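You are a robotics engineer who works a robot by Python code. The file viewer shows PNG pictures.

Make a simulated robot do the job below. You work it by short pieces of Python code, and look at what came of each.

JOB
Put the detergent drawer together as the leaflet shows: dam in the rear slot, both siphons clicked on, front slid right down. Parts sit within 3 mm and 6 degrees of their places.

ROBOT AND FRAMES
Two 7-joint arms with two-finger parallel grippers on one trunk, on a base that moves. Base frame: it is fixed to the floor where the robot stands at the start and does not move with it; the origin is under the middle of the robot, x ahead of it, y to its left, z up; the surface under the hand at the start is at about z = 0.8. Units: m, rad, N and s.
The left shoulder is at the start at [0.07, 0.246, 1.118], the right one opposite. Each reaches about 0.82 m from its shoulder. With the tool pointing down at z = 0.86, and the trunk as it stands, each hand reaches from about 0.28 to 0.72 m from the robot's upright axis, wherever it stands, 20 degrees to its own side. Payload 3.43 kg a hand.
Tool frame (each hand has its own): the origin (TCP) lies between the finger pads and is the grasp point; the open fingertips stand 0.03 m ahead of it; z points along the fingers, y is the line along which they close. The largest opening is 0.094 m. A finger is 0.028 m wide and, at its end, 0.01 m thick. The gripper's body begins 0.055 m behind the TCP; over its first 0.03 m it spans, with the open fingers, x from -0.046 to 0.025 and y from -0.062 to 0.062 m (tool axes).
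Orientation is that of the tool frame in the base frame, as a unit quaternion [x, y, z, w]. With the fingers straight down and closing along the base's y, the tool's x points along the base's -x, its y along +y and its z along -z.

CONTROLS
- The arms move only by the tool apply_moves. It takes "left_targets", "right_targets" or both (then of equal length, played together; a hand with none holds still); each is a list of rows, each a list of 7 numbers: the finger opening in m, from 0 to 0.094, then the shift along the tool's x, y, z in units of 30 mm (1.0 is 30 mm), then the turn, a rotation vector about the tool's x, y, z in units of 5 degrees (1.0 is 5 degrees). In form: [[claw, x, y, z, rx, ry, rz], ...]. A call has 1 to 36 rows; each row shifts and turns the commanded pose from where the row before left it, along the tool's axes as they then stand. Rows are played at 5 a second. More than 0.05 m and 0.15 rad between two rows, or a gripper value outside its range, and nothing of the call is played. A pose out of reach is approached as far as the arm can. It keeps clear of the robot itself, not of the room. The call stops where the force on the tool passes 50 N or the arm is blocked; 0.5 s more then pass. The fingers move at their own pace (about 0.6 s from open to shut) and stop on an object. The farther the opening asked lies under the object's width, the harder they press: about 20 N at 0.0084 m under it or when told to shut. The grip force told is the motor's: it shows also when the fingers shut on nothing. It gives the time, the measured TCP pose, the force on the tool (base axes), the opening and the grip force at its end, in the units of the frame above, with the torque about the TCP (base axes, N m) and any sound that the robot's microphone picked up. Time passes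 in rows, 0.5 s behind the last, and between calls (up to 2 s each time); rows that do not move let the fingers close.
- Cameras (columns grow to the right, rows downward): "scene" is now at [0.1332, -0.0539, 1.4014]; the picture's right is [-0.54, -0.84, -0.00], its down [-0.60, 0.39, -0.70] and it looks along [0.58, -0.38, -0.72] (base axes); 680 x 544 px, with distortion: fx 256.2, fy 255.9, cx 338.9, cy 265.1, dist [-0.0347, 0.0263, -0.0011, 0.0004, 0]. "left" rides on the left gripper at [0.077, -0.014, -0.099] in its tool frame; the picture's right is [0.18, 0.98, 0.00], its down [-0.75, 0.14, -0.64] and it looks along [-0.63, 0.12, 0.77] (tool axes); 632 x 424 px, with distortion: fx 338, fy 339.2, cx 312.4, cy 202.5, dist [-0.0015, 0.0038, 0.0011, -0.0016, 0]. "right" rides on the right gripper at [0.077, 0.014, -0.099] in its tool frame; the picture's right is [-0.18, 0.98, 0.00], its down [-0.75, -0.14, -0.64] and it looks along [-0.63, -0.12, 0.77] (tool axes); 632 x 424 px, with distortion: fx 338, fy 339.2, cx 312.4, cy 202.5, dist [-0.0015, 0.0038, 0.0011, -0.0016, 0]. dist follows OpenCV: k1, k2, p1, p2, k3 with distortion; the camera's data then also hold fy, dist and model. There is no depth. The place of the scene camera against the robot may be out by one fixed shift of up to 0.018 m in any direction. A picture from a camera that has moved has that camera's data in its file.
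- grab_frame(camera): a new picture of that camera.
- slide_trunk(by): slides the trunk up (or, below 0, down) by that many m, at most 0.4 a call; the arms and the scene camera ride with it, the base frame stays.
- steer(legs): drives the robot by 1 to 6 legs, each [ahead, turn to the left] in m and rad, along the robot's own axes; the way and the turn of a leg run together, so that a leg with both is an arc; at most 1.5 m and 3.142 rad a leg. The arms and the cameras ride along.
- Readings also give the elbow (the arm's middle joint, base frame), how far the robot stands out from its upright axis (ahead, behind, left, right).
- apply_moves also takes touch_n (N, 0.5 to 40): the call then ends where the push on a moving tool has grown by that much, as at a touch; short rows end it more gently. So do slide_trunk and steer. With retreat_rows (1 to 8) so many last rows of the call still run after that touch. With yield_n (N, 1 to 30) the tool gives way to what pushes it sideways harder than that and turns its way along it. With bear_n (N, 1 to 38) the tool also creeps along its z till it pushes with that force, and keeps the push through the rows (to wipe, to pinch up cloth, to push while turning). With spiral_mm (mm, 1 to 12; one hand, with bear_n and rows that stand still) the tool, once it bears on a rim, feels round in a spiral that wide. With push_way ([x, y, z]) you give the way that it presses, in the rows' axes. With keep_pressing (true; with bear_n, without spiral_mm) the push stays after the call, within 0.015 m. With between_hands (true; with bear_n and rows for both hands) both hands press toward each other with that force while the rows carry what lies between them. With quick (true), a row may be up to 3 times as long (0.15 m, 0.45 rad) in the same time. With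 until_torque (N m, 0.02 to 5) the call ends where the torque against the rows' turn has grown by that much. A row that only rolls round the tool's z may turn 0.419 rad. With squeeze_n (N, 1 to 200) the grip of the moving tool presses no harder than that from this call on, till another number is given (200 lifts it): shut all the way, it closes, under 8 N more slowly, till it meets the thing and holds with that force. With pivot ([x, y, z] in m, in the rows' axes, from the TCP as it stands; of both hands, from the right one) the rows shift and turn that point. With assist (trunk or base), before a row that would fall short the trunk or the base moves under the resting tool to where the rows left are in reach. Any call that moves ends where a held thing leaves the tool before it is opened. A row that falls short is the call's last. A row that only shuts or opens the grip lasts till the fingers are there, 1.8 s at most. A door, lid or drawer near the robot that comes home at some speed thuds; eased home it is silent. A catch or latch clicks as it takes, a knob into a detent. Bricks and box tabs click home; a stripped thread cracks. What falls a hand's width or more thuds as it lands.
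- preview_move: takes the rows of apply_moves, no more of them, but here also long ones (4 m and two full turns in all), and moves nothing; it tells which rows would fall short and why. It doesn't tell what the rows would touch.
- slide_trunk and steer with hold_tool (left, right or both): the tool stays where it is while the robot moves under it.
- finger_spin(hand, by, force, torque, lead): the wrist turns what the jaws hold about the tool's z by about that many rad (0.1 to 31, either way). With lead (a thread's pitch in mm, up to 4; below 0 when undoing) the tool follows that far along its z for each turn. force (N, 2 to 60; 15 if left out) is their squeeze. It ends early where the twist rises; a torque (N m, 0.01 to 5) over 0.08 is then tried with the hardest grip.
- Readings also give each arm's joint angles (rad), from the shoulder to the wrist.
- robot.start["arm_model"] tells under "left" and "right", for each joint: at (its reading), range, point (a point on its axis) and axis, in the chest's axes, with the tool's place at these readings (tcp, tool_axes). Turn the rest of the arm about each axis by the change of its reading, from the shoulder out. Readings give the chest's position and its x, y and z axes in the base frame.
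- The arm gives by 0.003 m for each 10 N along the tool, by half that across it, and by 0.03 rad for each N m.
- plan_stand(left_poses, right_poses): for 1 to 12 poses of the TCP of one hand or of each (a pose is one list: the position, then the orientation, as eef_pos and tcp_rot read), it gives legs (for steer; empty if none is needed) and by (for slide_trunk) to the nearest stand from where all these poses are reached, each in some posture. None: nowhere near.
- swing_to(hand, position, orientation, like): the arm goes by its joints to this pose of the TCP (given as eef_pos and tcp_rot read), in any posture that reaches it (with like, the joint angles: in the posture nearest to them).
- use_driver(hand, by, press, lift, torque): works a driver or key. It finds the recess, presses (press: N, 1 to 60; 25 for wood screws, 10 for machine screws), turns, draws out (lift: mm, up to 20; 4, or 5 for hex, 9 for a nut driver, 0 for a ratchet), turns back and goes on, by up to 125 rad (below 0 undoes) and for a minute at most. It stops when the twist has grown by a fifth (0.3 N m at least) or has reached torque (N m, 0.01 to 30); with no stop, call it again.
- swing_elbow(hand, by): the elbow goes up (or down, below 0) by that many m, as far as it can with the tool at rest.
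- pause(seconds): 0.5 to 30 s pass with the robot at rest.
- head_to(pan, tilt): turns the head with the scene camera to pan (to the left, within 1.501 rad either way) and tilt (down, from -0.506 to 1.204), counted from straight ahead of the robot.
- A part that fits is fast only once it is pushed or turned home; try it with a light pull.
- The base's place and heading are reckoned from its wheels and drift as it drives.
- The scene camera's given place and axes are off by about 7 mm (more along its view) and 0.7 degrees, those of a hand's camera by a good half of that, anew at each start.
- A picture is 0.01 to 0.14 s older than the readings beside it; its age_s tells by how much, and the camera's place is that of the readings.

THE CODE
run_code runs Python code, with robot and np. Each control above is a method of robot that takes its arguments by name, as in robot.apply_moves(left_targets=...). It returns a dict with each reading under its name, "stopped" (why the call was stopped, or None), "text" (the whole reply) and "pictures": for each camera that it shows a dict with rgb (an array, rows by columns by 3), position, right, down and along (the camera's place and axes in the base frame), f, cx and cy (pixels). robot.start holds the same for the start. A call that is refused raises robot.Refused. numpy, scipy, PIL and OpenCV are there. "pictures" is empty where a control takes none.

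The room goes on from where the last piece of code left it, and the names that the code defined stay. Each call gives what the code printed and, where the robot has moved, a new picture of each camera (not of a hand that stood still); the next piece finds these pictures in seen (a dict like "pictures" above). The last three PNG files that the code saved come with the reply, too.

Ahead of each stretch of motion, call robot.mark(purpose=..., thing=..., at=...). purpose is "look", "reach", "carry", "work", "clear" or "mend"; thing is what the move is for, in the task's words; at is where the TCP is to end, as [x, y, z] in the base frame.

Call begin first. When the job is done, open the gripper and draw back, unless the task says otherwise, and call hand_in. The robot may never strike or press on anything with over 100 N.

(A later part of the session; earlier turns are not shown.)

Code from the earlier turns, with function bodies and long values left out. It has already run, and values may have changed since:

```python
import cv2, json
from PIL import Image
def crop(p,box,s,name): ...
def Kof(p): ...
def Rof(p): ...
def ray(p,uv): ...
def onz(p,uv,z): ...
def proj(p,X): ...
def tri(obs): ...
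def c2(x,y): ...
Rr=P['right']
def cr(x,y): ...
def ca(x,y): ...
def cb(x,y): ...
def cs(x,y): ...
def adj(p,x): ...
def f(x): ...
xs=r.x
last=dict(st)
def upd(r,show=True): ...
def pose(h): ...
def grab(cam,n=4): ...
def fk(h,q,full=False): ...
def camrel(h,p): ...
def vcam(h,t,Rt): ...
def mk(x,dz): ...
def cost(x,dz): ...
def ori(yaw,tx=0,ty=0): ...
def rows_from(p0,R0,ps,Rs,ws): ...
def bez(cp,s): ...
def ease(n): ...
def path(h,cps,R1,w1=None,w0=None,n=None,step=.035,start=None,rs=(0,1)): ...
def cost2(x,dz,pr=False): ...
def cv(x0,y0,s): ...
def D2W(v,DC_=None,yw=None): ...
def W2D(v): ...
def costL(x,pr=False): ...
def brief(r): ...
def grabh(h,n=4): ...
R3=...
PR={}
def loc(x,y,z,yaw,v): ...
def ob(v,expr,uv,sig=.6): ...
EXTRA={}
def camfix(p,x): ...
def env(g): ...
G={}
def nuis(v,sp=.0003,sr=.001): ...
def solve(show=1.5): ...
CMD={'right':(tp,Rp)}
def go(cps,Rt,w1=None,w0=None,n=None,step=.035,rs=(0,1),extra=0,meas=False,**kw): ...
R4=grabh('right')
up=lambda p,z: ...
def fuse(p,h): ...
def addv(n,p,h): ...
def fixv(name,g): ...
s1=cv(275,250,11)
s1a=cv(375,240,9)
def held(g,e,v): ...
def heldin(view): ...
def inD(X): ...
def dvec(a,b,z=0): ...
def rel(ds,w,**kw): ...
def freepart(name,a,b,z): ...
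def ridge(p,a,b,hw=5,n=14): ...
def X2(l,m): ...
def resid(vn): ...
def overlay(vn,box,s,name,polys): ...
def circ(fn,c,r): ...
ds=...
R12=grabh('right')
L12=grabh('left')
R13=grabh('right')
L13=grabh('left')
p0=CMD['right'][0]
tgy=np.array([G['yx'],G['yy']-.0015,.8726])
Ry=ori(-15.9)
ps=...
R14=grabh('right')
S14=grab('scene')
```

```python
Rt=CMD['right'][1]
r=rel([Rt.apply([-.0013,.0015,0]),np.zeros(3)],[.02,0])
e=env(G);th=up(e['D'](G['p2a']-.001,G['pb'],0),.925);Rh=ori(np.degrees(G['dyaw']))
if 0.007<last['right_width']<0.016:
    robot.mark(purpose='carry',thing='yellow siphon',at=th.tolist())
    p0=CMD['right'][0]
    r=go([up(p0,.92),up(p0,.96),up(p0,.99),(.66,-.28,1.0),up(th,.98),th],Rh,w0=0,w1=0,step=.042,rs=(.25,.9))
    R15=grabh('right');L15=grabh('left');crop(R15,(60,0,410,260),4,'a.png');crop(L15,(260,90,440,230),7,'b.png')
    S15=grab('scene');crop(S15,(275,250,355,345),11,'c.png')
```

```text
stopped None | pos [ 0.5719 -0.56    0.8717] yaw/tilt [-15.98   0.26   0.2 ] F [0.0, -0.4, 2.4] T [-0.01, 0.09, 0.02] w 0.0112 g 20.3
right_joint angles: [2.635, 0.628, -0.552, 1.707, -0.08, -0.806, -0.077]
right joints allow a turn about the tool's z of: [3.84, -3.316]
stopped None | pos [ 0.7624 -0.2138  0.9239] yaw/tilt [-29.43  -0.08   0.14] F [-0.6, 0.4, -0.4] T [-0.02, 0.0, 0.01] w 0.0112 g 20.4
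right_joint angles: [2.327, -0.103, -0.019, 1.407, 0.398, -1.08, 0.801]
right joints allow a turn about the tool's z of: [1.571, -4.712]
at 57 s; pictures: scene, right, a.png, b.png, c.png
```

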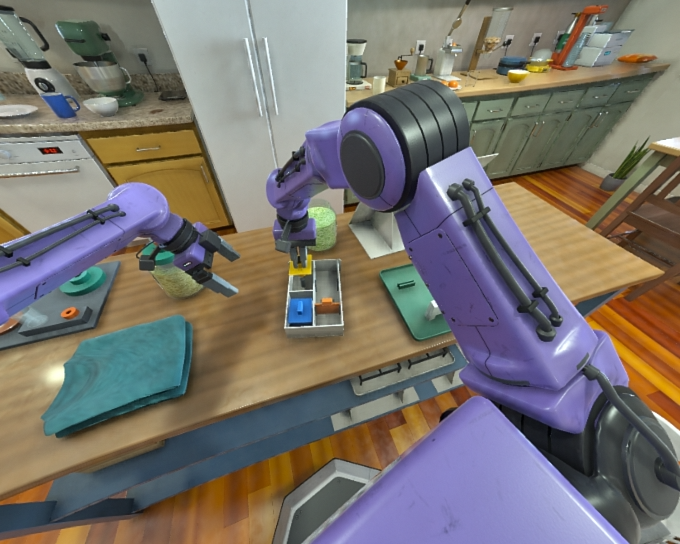

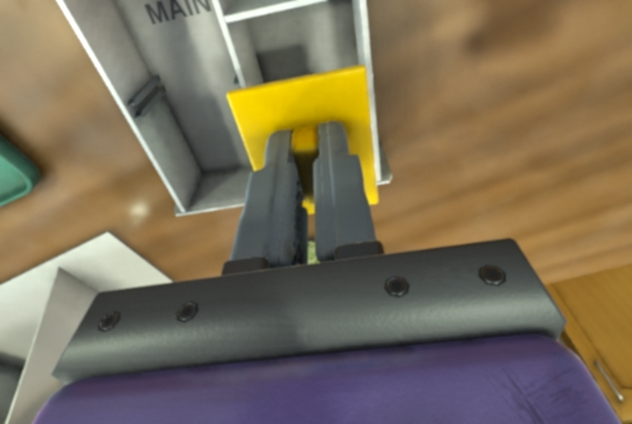

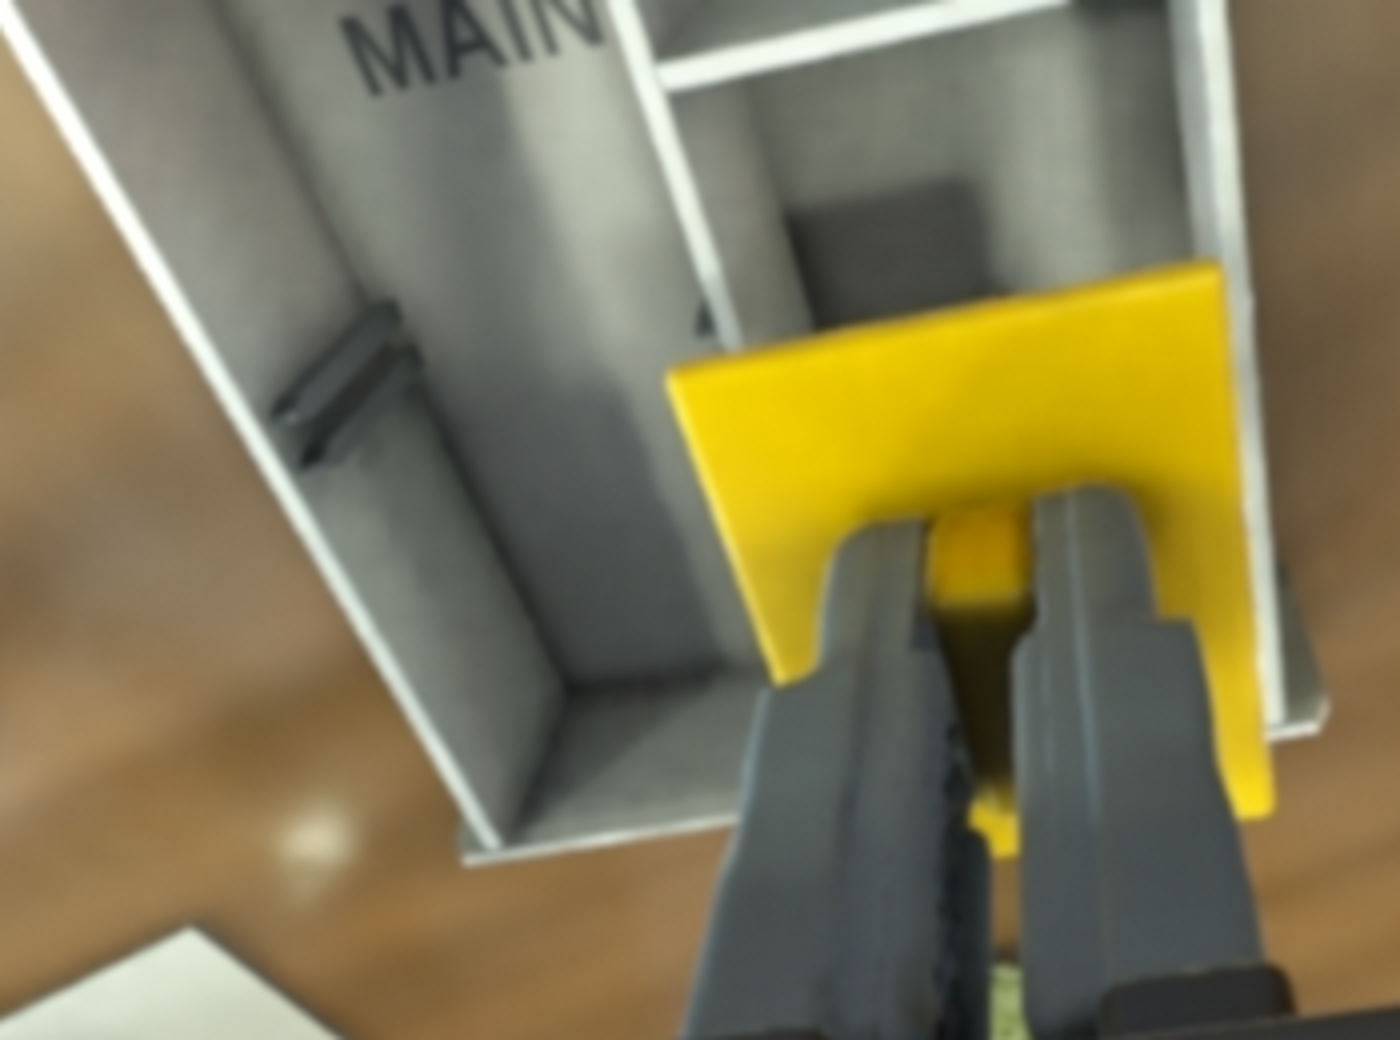

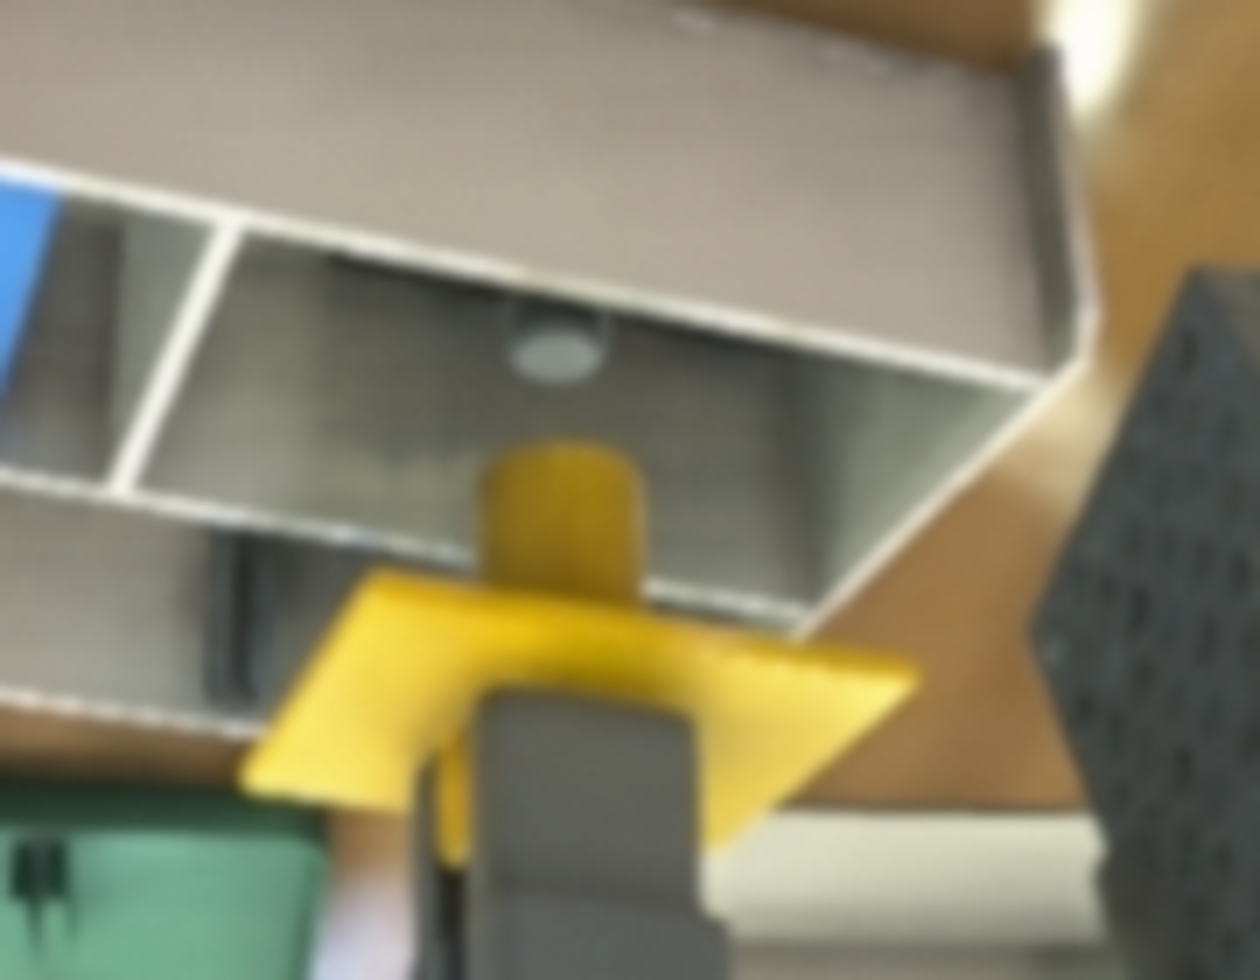

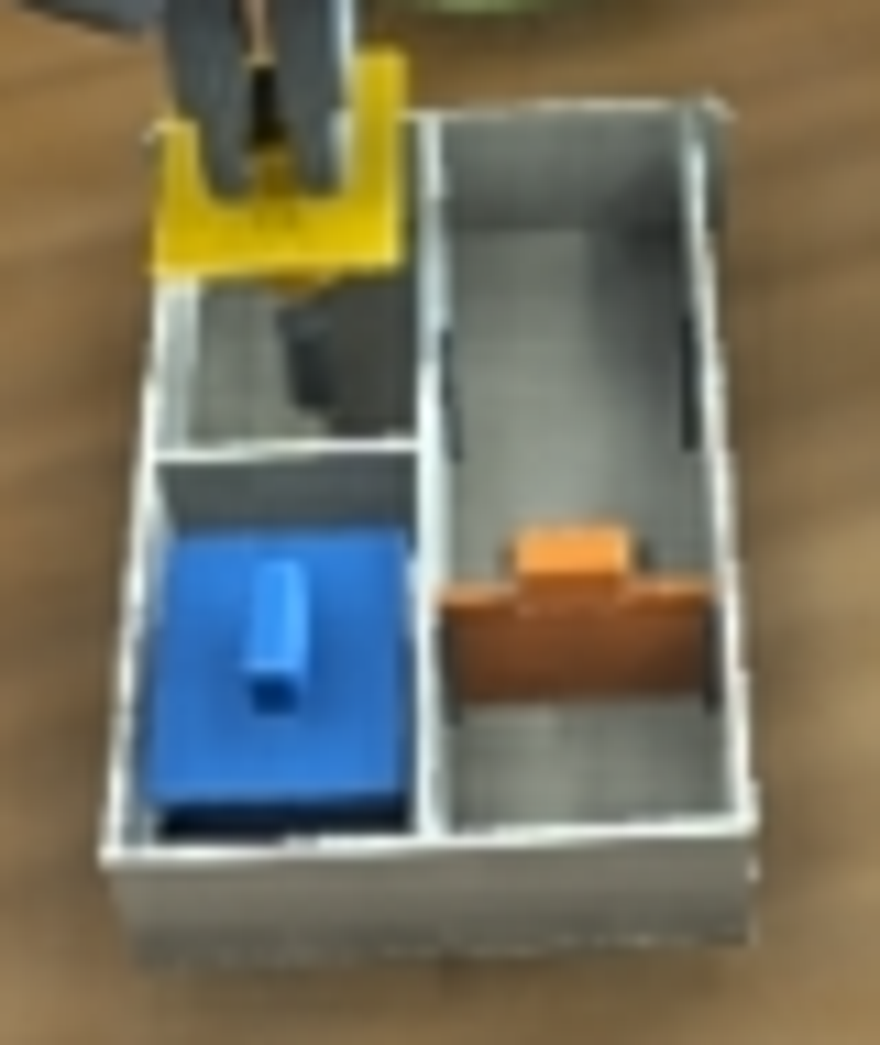

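```python
freepart('U',G['p2a'],G['pb'],.093)
a15=cv(60,0,4);l15=cv(260,90,7)
addv('R15',R15,'right');addv('L15',L15,'left');addv('S15',adj(S15,xs),'scene')
for v in['R15','L15','S15']: nuis(v,.001,.002)
cw=ridge(R15,a15(700,72),a15(950,20),hw=4.5);mid=ridge(R15,a15(665,120),a15(715,290));rgt=ridge(R15,a15(40,70),a15(470,810),hw=4);fw=ridge(R15,a15(540,853),a15(720,823),hw=3)
ob('R15','D(am,bm,H)',X2(cw,mid),.3);ob('R15','D(am,-Wh+t/2,H)',X2(cw,rgt),.8);ob('R15','D(Lh-t/2,-Wh+t/2,H)',X2(fw,rgt),.3);ob('R15','D(Lh-t/2,Wh-t/2,H)',a15(1276,735),.5);ob('R15','D(Lh-t/2,Fh,H)',a15(1319,728),.5);ob('R15','D(Lh-t/2,-Fh,H)',a15(464,863),.5);ob('R15','D(Lh-t,-Wh+t,fl)',a15(570,690),1)
ob('R15','U(-yL,-yW,0)',a15(665,379),.5);ob('R15','U(-yL,yW,0)',a15(1225,270),.5);ob('R15','U(yL,yW,0)',a15(1275,815),.5)
ob('L15','D(am,bm,H)',l15(119,494),.4);ob('L15','D(am,Wh-t/2,H)',l15(233,216),.4);ob('L15','D(p2a,pb,ph)',l15(555,357),.4);ob('L15','D(Lh-t/2,Wh-t/2,H)',l15(1054,389),.5);ob('L15','D(Lh-t/2,bm,H)',l15(820,618),.5)
ob('L15','U(yL,yW,0)',l15(924,682));ob('L15','U(-yL,yW,0)',l15(369,588));ob('L15','U(-yL,-yW,0)',l15(236,789));ob('L15','U(0,0,-tuL)',l15(562,484),.5)
ob('S15','U(-yL,yW,0)',s1(150,276),.4);ob('S15','U(-yL,-yW,0)',s1(403,264),.4);ob('S15','U(yL,-yW,0)',s1(407,50),.4)
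for ex,uv in [('D(-Lh+t/2,bm,H)',(429,840)),('D(-Lh+t/2,Wh-t/2,H)',(113,857)),('D(-Lh+t/2,-Wh+t/2,H)',(745,824)),('D(am,Wh-t/2,H)',(148,457)),('D(am,bm,H)',(429,444)),('D(Lh-t/2,bm,H)',(429,115))]: ob('S15',ex,s1(*uv),.4)
solve()
e=env(G);print('tube',inD(e['U'](0,0,-G['tuL'])),'post',G['p2a'],G['pb'],G['ph']); print('tcp',inD(fixv('R15',G)['tcp'][0]))
resid('L15');resid('R15')
```

```text
right0 0.7±0.3; right1 0.3±0.8; right2 -6.6±0.9; right3 0.6±1.8; right4 2.4±1.5; right5 7.5±1.4; left0 0.5±0.5; left1 4.7±0.8; left2 6.2±1.0; left3 -1.8±2.3; left4 2.4±2.1; left5 -1.0±1.7; odo0 1.4±1.1; odo1 0.8±1.5; odo2 -3.2±2.1; xf 13.7±0.6; zf 29.6±0.9; wf 1.0±0.3; dx 700.7±0.3; dy -217.7±0.4; dyaw -29.06°±0.09; z0 800.9±1.2; H 48.4±0.6; Lh 111.2±0.3; Wh 69.6±0.2; t 2.6±0.2; Fh 75.3±0.3; bm 1.5±0.1; am -1.6±0.2; p1a -56.6±0.3; p2a 53.1±0.4; pb 34.9±0.3; ph 34.0±0.6; s1 -46.4±0.4; s2 32.4±0.3; sh 45.8±0.7; mx 601.6±0.4; my -463.7±0.4; myaw -16.01°±0.25; mz 807.8±1.5; mH 42.3±0.8; mW 32.9±0.2; mT 58.5±0.9; mtw 12.4±0.1; mtt 5.8±0.1; mlean 48.8±5.0; yx 574.5±0.4; yy -560.3±0.4; yyaw -15.77°±0.22; yz 841.2±1.2; yL 35.8±0.2; yW 29.1±0.1; yT 17.5±0.6; bx 549.8±0.5; by -646.4±0.5; byaw -15.87°±0.20; bz 842.1±1.3; bL 35.6±0.1; bW 28.8±0.1; scene0 -8.1±2.6; scene1 -5.2±3.4; scene2 -9.9±1.8; scene3 -4.8±4.8; scene4 6.0±3.7; scene5 3.6±2.3; fl 3.3±0.6; hx -0.4±0.4; hy -0.5±0.2; hz 67.3±1.3; hp 7.9±5.5; hr 5.1±6.8; Qa -53.8±0.3; Qb 35.9±0.3; Qz 93.5±0.7; Qyaw -0.27°±0.21; Qrx -9.4±7.7; Qry 2.2±6.0; tuL 38.1±0.5; Ua 53.8±0.3; Ub 33.9±0.3; Uz 92.1±0.7; Uyaw -0.12°±0.20; Urx -2.2±6.4; Ury 1.8±5.5
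rms 0.6592077167181348
R0 D(-Lh+t/2,bm,H) [ 1.6 -0. ]
R1 D(-Lh+t/2,bm,H) [ 1.7 -1.3]
R4 M(0,mW,mH) [0.6 2.9]
R6 D(-Lh+t,bm+t/2,fl) [1.5 0.8]
R8 Y(yL,yW,0) [-1.7  0.4]
R15 D(Lh-t,-Wh+t,fl) [-0.7  2.8]

tube [0.0538 0.0338 0.054 ] post 0.05313954712731135 0.034854332127366494 0.03395850088770514
tcp [0.0514 0.034  0.1236]
L15 D(am,bm,H) [-0.33  0.31]
L15 D(am,Wh-t/2,H) [-0.1   0.32]
L15 D(p2a,pb,ph) [ 0.2  -0.25]
L15 D(Lh-t/2,Wh-t/2,H) [-0.03  0.03]
L15 D(Lh-t/2,bm,H) [-0.22 -0.08]
L15 U(yL,yW,0) [-0.14 -0.26]
L15 U(-yL,yW,0) [0.4  0.03]
L15 U(-yL,-yW,0) [ 1.07 -0.61]
L15 U(0,0,-tuL) [-0.23 -0.08]
R15 D(am,bm,H) [-0.01 -0.05]
R15 D(am,-Wh+t/2,H) [0.62 0.65]
R15 D(Lh-t/2,-Wh+t/2,H) [ 0.37 -0.03]
R15 D(Lh-t/2,Wh-t/2,H) [-0.16 -0.18]
R15 D(Lh-t/2,Fh,H) [-0.32 -0.09]
R15 D(Lh-t/2,-Fh,H) [-0.13 -0.23]
R15 D(Lh-t,-Wh+t,fl) [-0.69  2.83]
R15 U(-yL,-yW,0) [-0.67  0.07]
R15 U(-yL,yW,0) [ 0.33 -0.33]
R15 U(yL,yW,0) [0.02 0.48]
at 57 s; pictures: none, as the robot has not moved
```

```python
ds=[dvec(-.0005,.0005,-.004),dvec(-.0005,.0005,-.005),dvec(0,0,-.004),dvec(0,0,-.0035),dvec(0,0,-.002)]+[dvec(0,0,-.0013)]*6+[dvec(0,0,-.003)]*6+[dvec(0,0,-.0013)]*9
robot.mark(purpose='carry',thing='yellow siphon',at=[.762,-.2125,.873])
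r=rel(ds,0,touch_n=6)
R16=grabh('right');L16=grabh('left');crop(L16,(260,70,440,210),7,'b.png')
```

```text
stopped stopped in row 26 (right hand): the force on the tool changed by as much as was asked; the commanded pose now lies on the row's line, as far along as the tool got | pos [ 0.7619 -0.2111  0.8722] yaw/tilt [-29.43   0.     0.  ] F [0.1, -0.4, 0.6] T [0.02, -0.09, 0.02] w 0.0111 g 20.2
right_joint angles: [2.218, -0.11, -0.023, 1.393, 0.372, -0.965, 0.763]
right joints allow a turn about the tool's z of: [1.745, -4.538]
heard: snap
stopped in row 26 (right hand): the force on the tool changed by as much as was asked; the commanded pose now lies on the row's line, as far along as the tool got
at 63 s; pictures: scene, right, b.png
```

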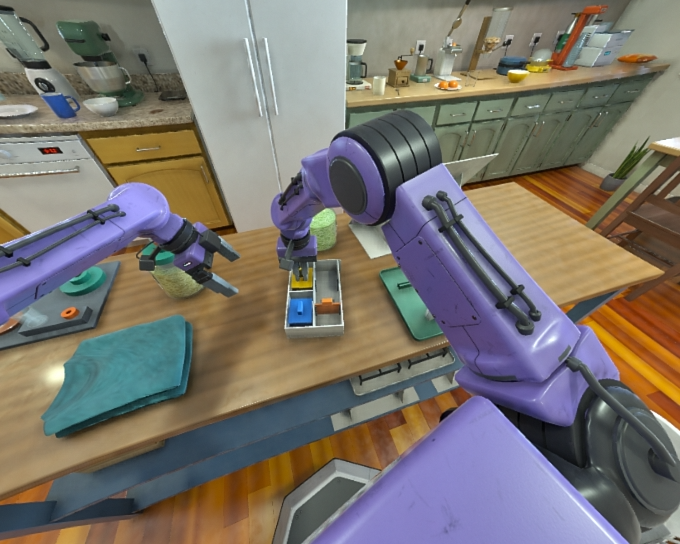

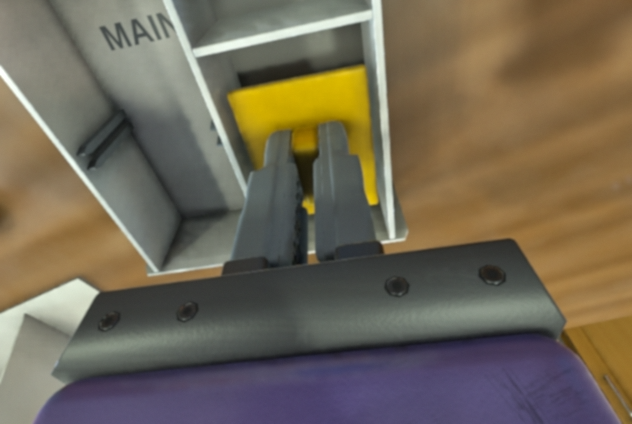

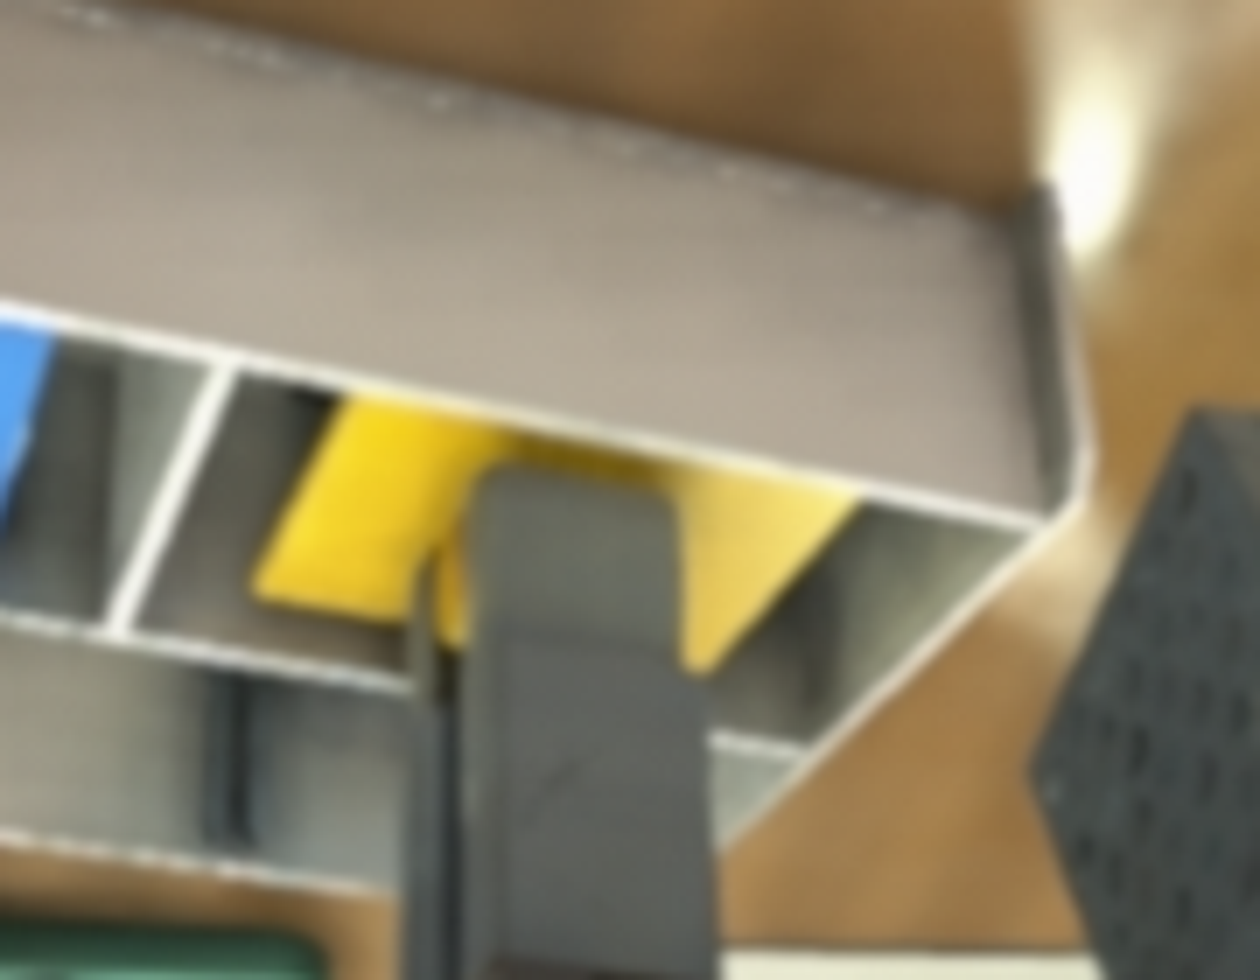

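```python
robot.mark(purpose='work',thing='yellow siphon',at=(CMD['right'][0]+[0,0,.0025]).tolist())
r=rel([[0,0,.00125]]*2+[np.zeros(3)]*2,0,touch_n=4)
R17=grabh('right');L17=grabh('left')
for q in (R16,R17):
    cw=ridge(q,(205,50),(360,18),hw=7);mid=ridge(q,(197,72),(235,165),hw=6);rgt=ridge(q,(15,90),(145,258),hw=6);fw=ridge(q,(165,272),(215,266),hw=3);print(X2(cw,mid),X2(fw,rgt))
for q in (L16,L17):
    lw=ridge(q,(275,117),(300,122),hw=3);cw=ridge(q,(290,128),(279,155));print(X2(lw,cw))
crop(R4,(35,140,215,300),7,'a.png');crop(R3,(95,90,225,260),7,'b.png');crop(Rr,(145,85,340,160),7,'c.png')
```

```text
stopped None | pos [ 0.7622 -0.2118  0.874 ] yaw/tilt [-29.32   0.08  -0.14] F [0.3, 0.2, -3.9] T [-0.01, -0.21, -0.02] w 0.0111 g 20.2
right_mean force: [0.23, 0.06, -3.1]
right_joint angles: [2.222, -0.11, -0.023, 1.398, 0.372, -0.96, 0.761]
right joints allow a turn about the tool's z of: [1.745, -4.538]
[189.1384  53.7882] [157.6494 273.1976]
[189.1626  53.6778] [157.7099 273.0528]
[292.2975 120.5376]
[292.1356 120.9205]
at 64 s; pictures: scene, a.png, b.png, c.png
```

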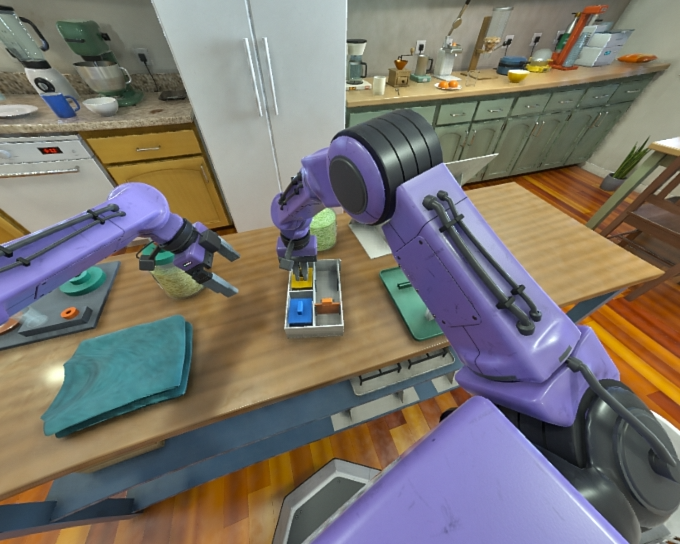

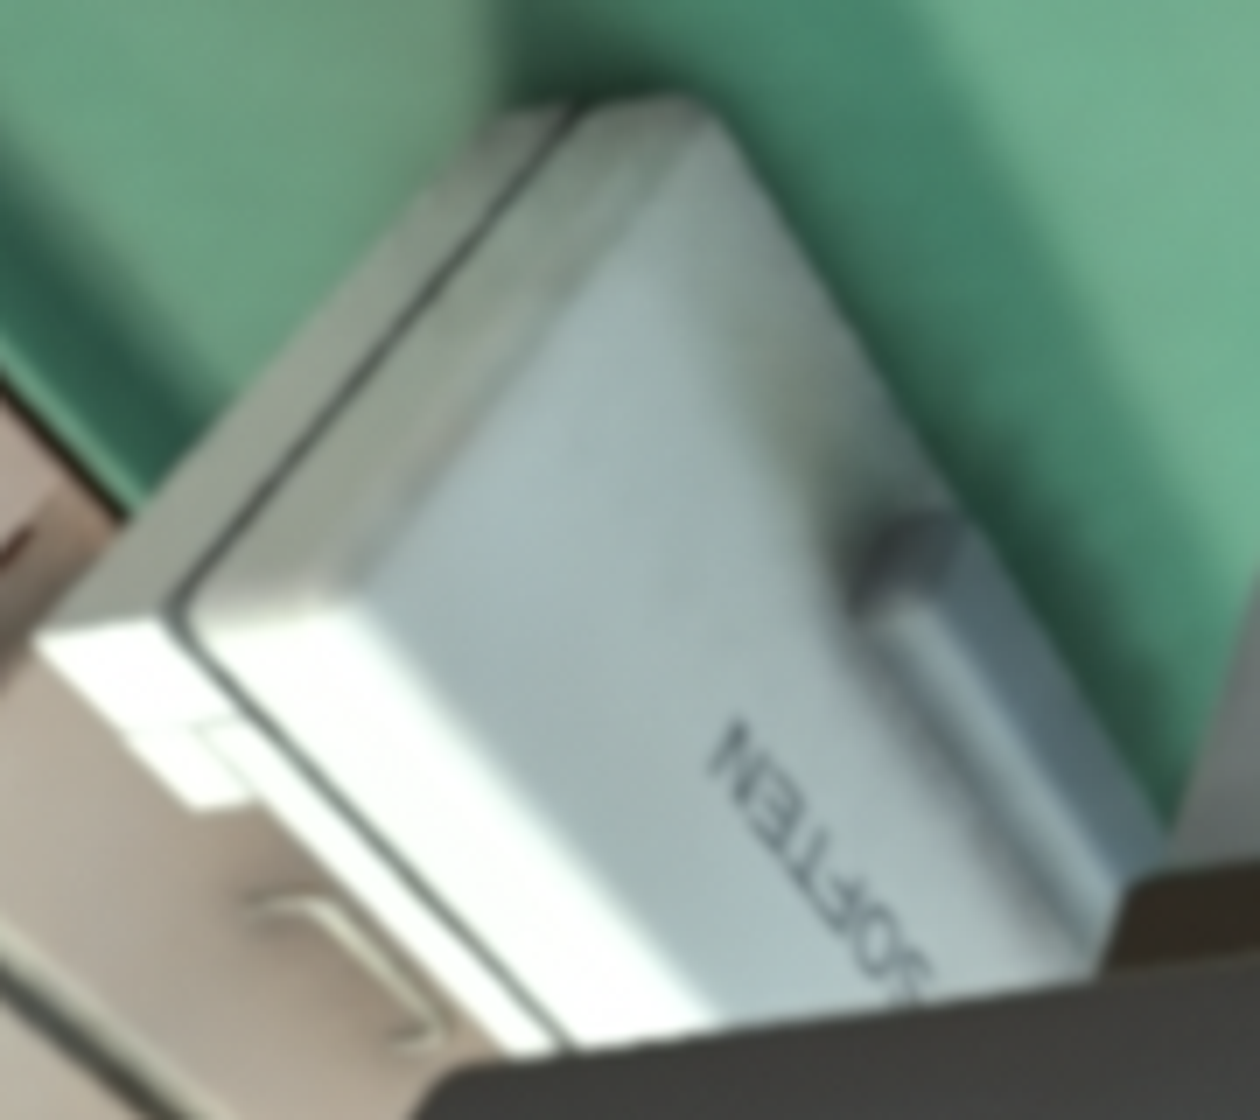

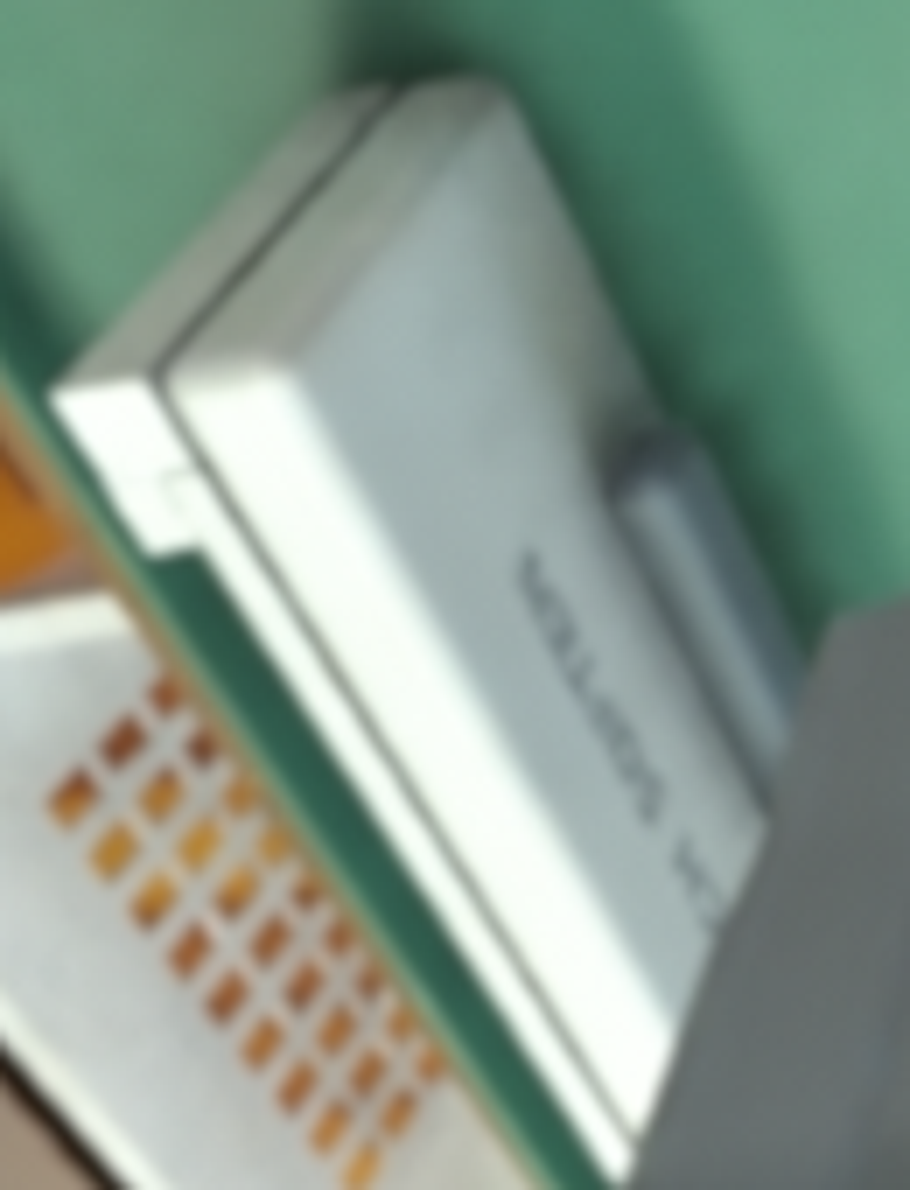

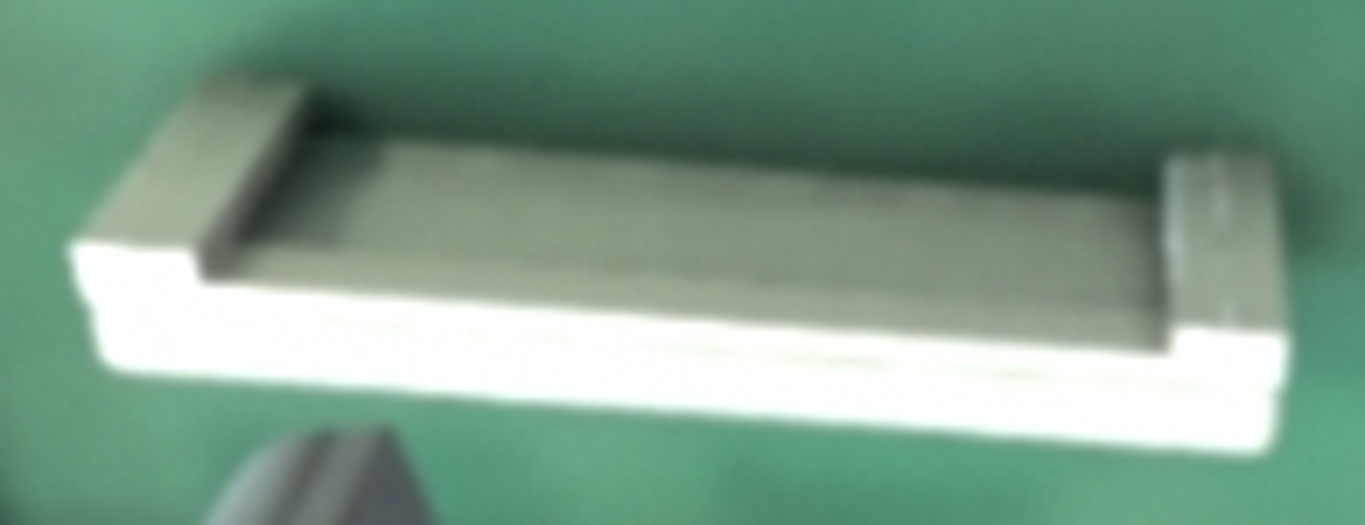

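```python
PR.update(fx=(.49,.03),fy=(-.525,.03),fyaw=(np.radians(-16),.05),fz=(.805,.002),fH=(.06,.01),fW=(.088,.01),fi=(.071,.005),fc=(.078,.005),cd=(.008,.004),sd=(.0035,.002),ft=(.014,.005))
EXTRA['F']=lambda g,e,v:loc(g['fx'],g['fy'],g['fz'],g['fyaw'],v)
f4=cv(35,140,7);f3=cv(95,90,7);f0=cv(145,85,7)
for ex,uv,sg in [('F(-cd,fW,fH)',(33,637),.6),('F(0,fW,fH)',(170,613),.6),('F(-cd,fi,fH)',(200,811),.6),('F(-sd,fi,fH)',(262,798),.8),('F(-sd,fc,fH)',(193,724),.6),('F(-cd,fW,0)',(507,108),1),('F(0,fW,0)',(585,100),1),('F(ft,fW,fH)',(362,585),1.5)]: ob('R4',ex,f4(*uv),sg)
for ex,uv,sg in [('F(-cd,fW,fH)',(50,392),.6),('F(0,fW,fH)',(154,378),.6),('F(-cd,fi,fH)',(151,560),.6),('F(-sd,fi,fH)',(204,545),.8),('F(-sd,fc,fH)',(163,478),.6),('F(-cd,fW,0)',(342,88),1),('F(0,fW,0)',(402,82),1),('F(ft,fW,fH)',(297,358),1.5)]: ob('R3',ex,f3(*uv),sg)
for ex,uv,sg in [('F(-cd,fW,fH)',(1288,335),.8),('F(-cd,-fW,fH)',(70,243),.8),('F(-cd,fi,fH)',(1174,330),.8),('F(-cd,-fi,fH)',(194,249),.8),('F(-sd,fi,fH)',(1174,357),.8),('F(-sd,-fi,fH)',(201,282),.8),('F(-cd,fW,0)',(1274,155),1),('F(-cd,fi,0)',(1167,153),1),('F(-cd,-fi,0)',(312,85),1),('F(-cd,-fW,0)',(208,75),1.5),('F(ft,fW,fH)',(1270,455),1.2),('F(ft,-fW,fH)',(108,368),1.2)]: ob('R0',ex,f0(*uv),sg)
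for ex,uv in [('F(-cd,fW,fH)',(537,610)),('F(-cd,-fW,fH)',(1077,462)),('F(ft,fW,fH)',(503,555)),('F(ft,-fW,fH)',(1024,411))]: ob('S1',ex,s1a(*uv),.7)
solve()
e=env(G)
overlay('R0',(145,85,340,160),7,'a.png',[[e['F'](-G['sd'],b,G['fH']-dz) for b in (-.07,.07)] for dz in (0,.01)]+[[e['F'](0,b,0) for b in (-.07,.07)]])
im=Rr['rgb'][85:160,145:340].astype(float).mean(2); im=np.clip((im-100)*3.5,0,255).astype(np.uint8);Image.fromarray(cv2.resize(im,None,fx=7,fy=7,interpolation=cv2.INTER_CUBIC)).save('b.png')
crop(R17,(130,180,420,290),5,'c.png')
```

```text
right0 0.7±0.3; right1 0.5±0.7; right2 -6.6±0.8; right3 1.1±1.7; right4 2.6±1.5; right5 7.3±1.4; left0 0.4±0.5; left1 4.8±0.8; left2 6.2±0.9; left3 -2.0±2.3; left4 2.4±2.1; left5 -1.2±1.7; odo0 1.2±1.1; odo1 0.4±1.4; odo2 -2.5±2.0; xf 13.6±0.6; zf 29.6±0.9; wf 1.0±0.3; dx 700.7±0.3; dy -217.6±0.4; dyaw -29.04°±0.09; z0 801.2±1.1; H 48.4±0.6; Lh 111.1±0.3; Wh 69.5±0.2; t 2.6±0.2; Fh 75.2±0.3; bm 1.5±0.1; am -1.6±0.2; p1a -56.6±0.3; p2a 53.1±0.4; pb 34.8±0.3; ph 33.9±0.6; s1 -46.4±0.4; s2 32.4±0.3; sh 45.8±0.7; mx 601.6±0.4; my -463.7±0.4; myaw -15.97°±0.25; mz 808.2±1.4; mH 42.2±0.8; mW 32.8±0.2; mT 58.4±0.9; mtw 12.4±0.1; mtt 5.8±0.1; mlean 48.9±5.0; yx 574.6±0.4; yy -560.3±0.4; yyaw -15.76°±0.22; yz 841.4±1.1; yL 35.8±0.2; yW 29.1±0.1; yT 17.4±0.6; bx 549.9±0.5; by -646.4±0.5; byaw -15.86°±0.20; bz 842.4±1.2; bL 35.6±0.1; bW 28.8±0.1; scene0 -8.6±2.5; scene1 -6.6±3.1; scene2 -9.6±1.7; scene3 -6.5±4.5; scene4 6.7±3.5; scene5 2.8±2.2; fl 3.3±0.6; hx -0.4±0.4; hy -0.5±0.2; hz 66.9±1.2; hp 7.8±5.5; hr 4.6±6.7; Qa -53.7±0.3; Qb 35.9±0.3; Qz 93.4±0.7; Qyaw -0.26°±0.21; Qrx -9.5±7.7; Qry 2.5±6.0; tuL 38.0±0.5; Ua 53.8±0.3; Ub 33.8±0.3; Uz 92.0±0.7; Uyaw -0.12°±0.20; Urx -2.2±6.4; Ury 2.0±5.5; fx 467.6±0.6; fy -519.4±0.5; fyaw -16.01°±0.24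; fz 804.2±1.1; fH 63.1±0.6; fW 87.8±0.3; fi 70.9±0.3; fc 78.4±0.4; cd 9.6±0.3; sd 4.9±0.3; ft 12.7±0.7
rms 0.7353105458610644
R0 D(-Lh+t/2,bm,H) [ 1.5 -0.1]
R0 F(ft,fW,fH) [0.  1.6]
R0 F(ft,-fW,fH) [-0.6  1.4]
R1 D(-Lh+t/2,bm,H) [ 1.6 -1.2]
R3 F(-cd,fW,0) [-2.  1.]
R4 M(0,mW,mH) [0.5 2.6]
R4 F(-cd,fW,0) [-2.3  0.9]
R4 F(ft,fW,fH) [-2.5  0.4]
R6 D(-Lh+t,bm+t/2,fl) [1.5 0.8]
R8 Y(yL,yW,0) [-1.7  0.4]
R7 D(-Lh+t/2,bm,H) [-1.5  0.3]
R15 D(Lh-t,-Wh+t,fl) [-0.7  2.8]
at 64 s; pictures: a.png, b.png, c.png
```

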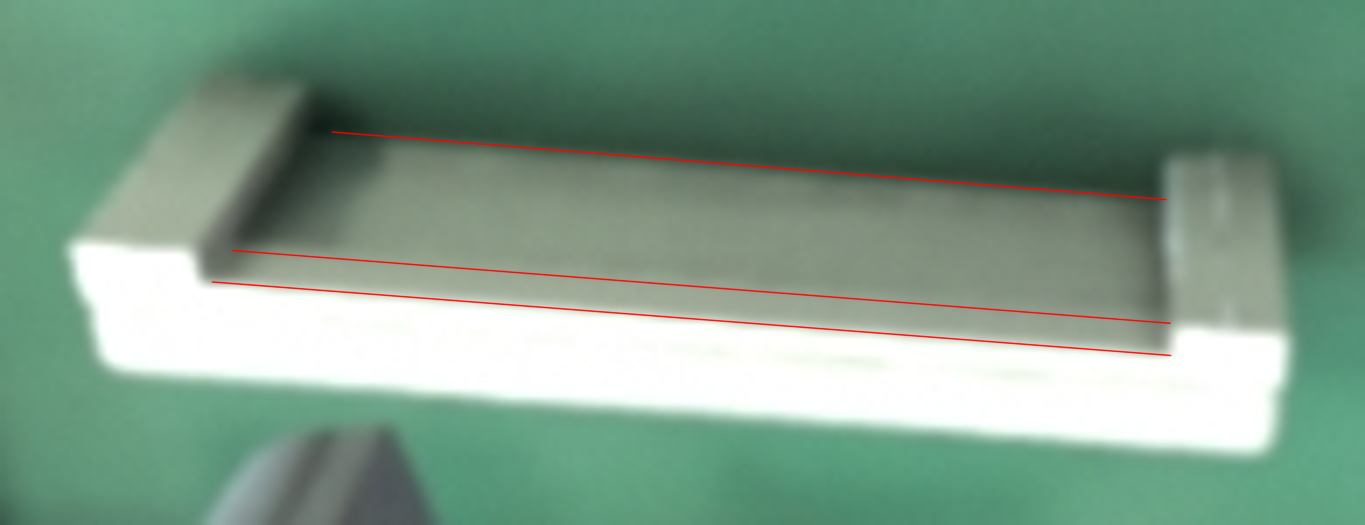

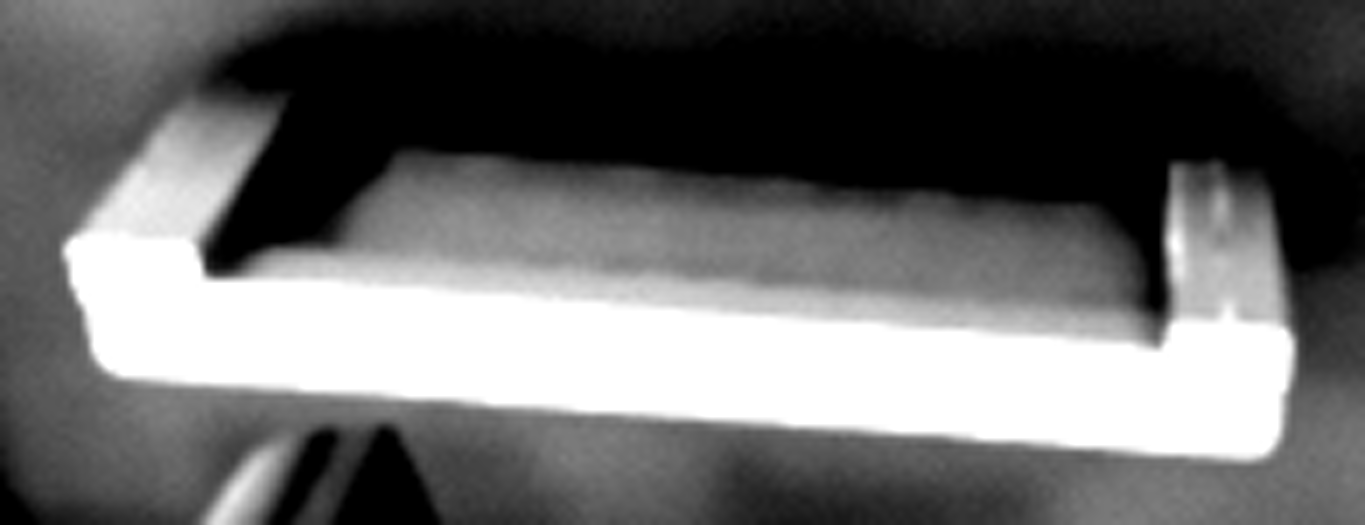

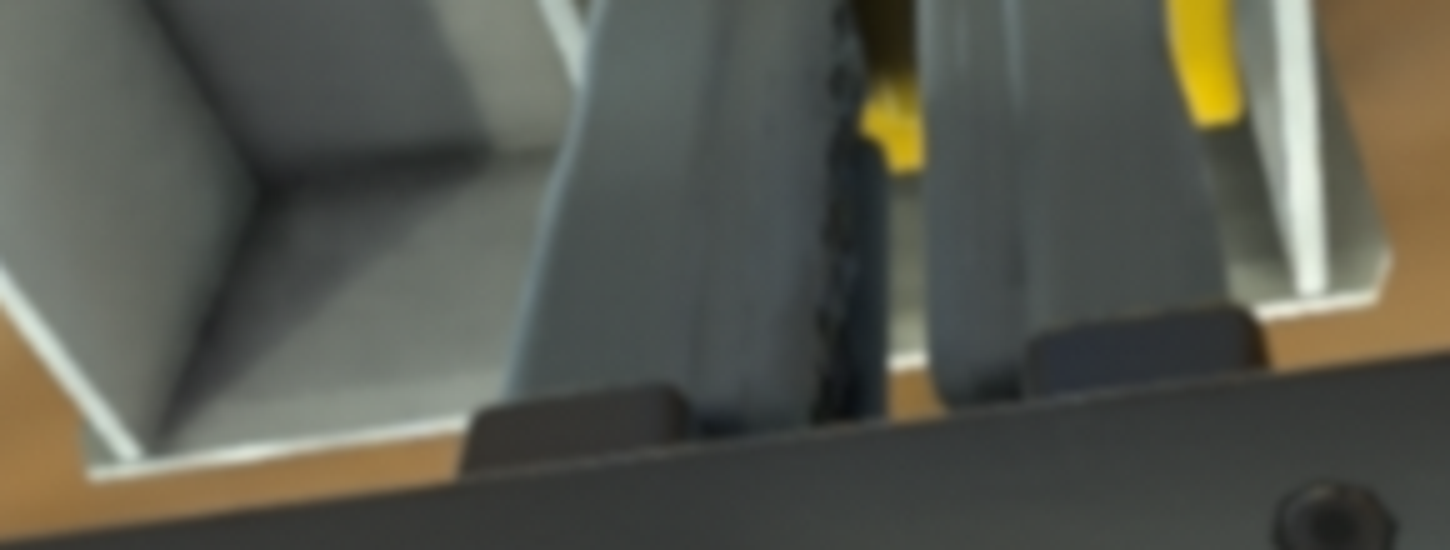

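```python
addv('S14',adj(S14,xs),'scene')
q=fixv('S14',G)
for uv,z in [((319.5,251.5),.802),((319,199),.92),((319,199),.94),((319,199),.96)]: print(uv,z,inD(onz(q,uv,z)))
jc=(.238,-.015)
pl=[circ(e['D'],(*jc,0),.055),circ(e['D'],(*jc,.1),.055),circ(e['D'],(*jc,.135),.04)]
overlay('S14',(285,185,355,265),12,'a.png',pl)
overlay('L15',(420,120,580,290),6,'b.png',pl)
tf=e['F']((G['ft']-G['sd'])/2,0,G['fH']+.018);Rf=ori(np.degrees(G['fyaw'])-90);print(tf)
td=e['D'](.1098+G['sd']/2+(G['ft']-G['sd'])/2,0,.081);Rd=ori(np.degrees(G['dyaw'])-90);print(td)
p0,R0=CMD['right']
print(robot.preview_move(right_targets=rows_from(p0,R0,[up(p0,.93),up(tf,.95),tf,up(tf,.96),[.66,-.33,.98],up(td,.96),td],[R0,Rf,Rf,Rf,Rf,Rd,Rd],[.03]*7))['text'])
```

```text
(319.5, 251.5) 0.802 [ 0.1957 -0.014   0.0008]
(319, 199) 0.92 [ 0.3263 -0.0196  0.1188]
(319, 199) 0.94 [ 0.2944 -0.0204  0.1388]
(319, 199) 0.96 [ 0.2626 -0.0212  0.1588]
[ 0.4714 -0.5205  0.8853]
[ 0.8022 -0.274   0.8822]
every row is in reach
at 64 s; pictures: scene, a.png, b.png
```

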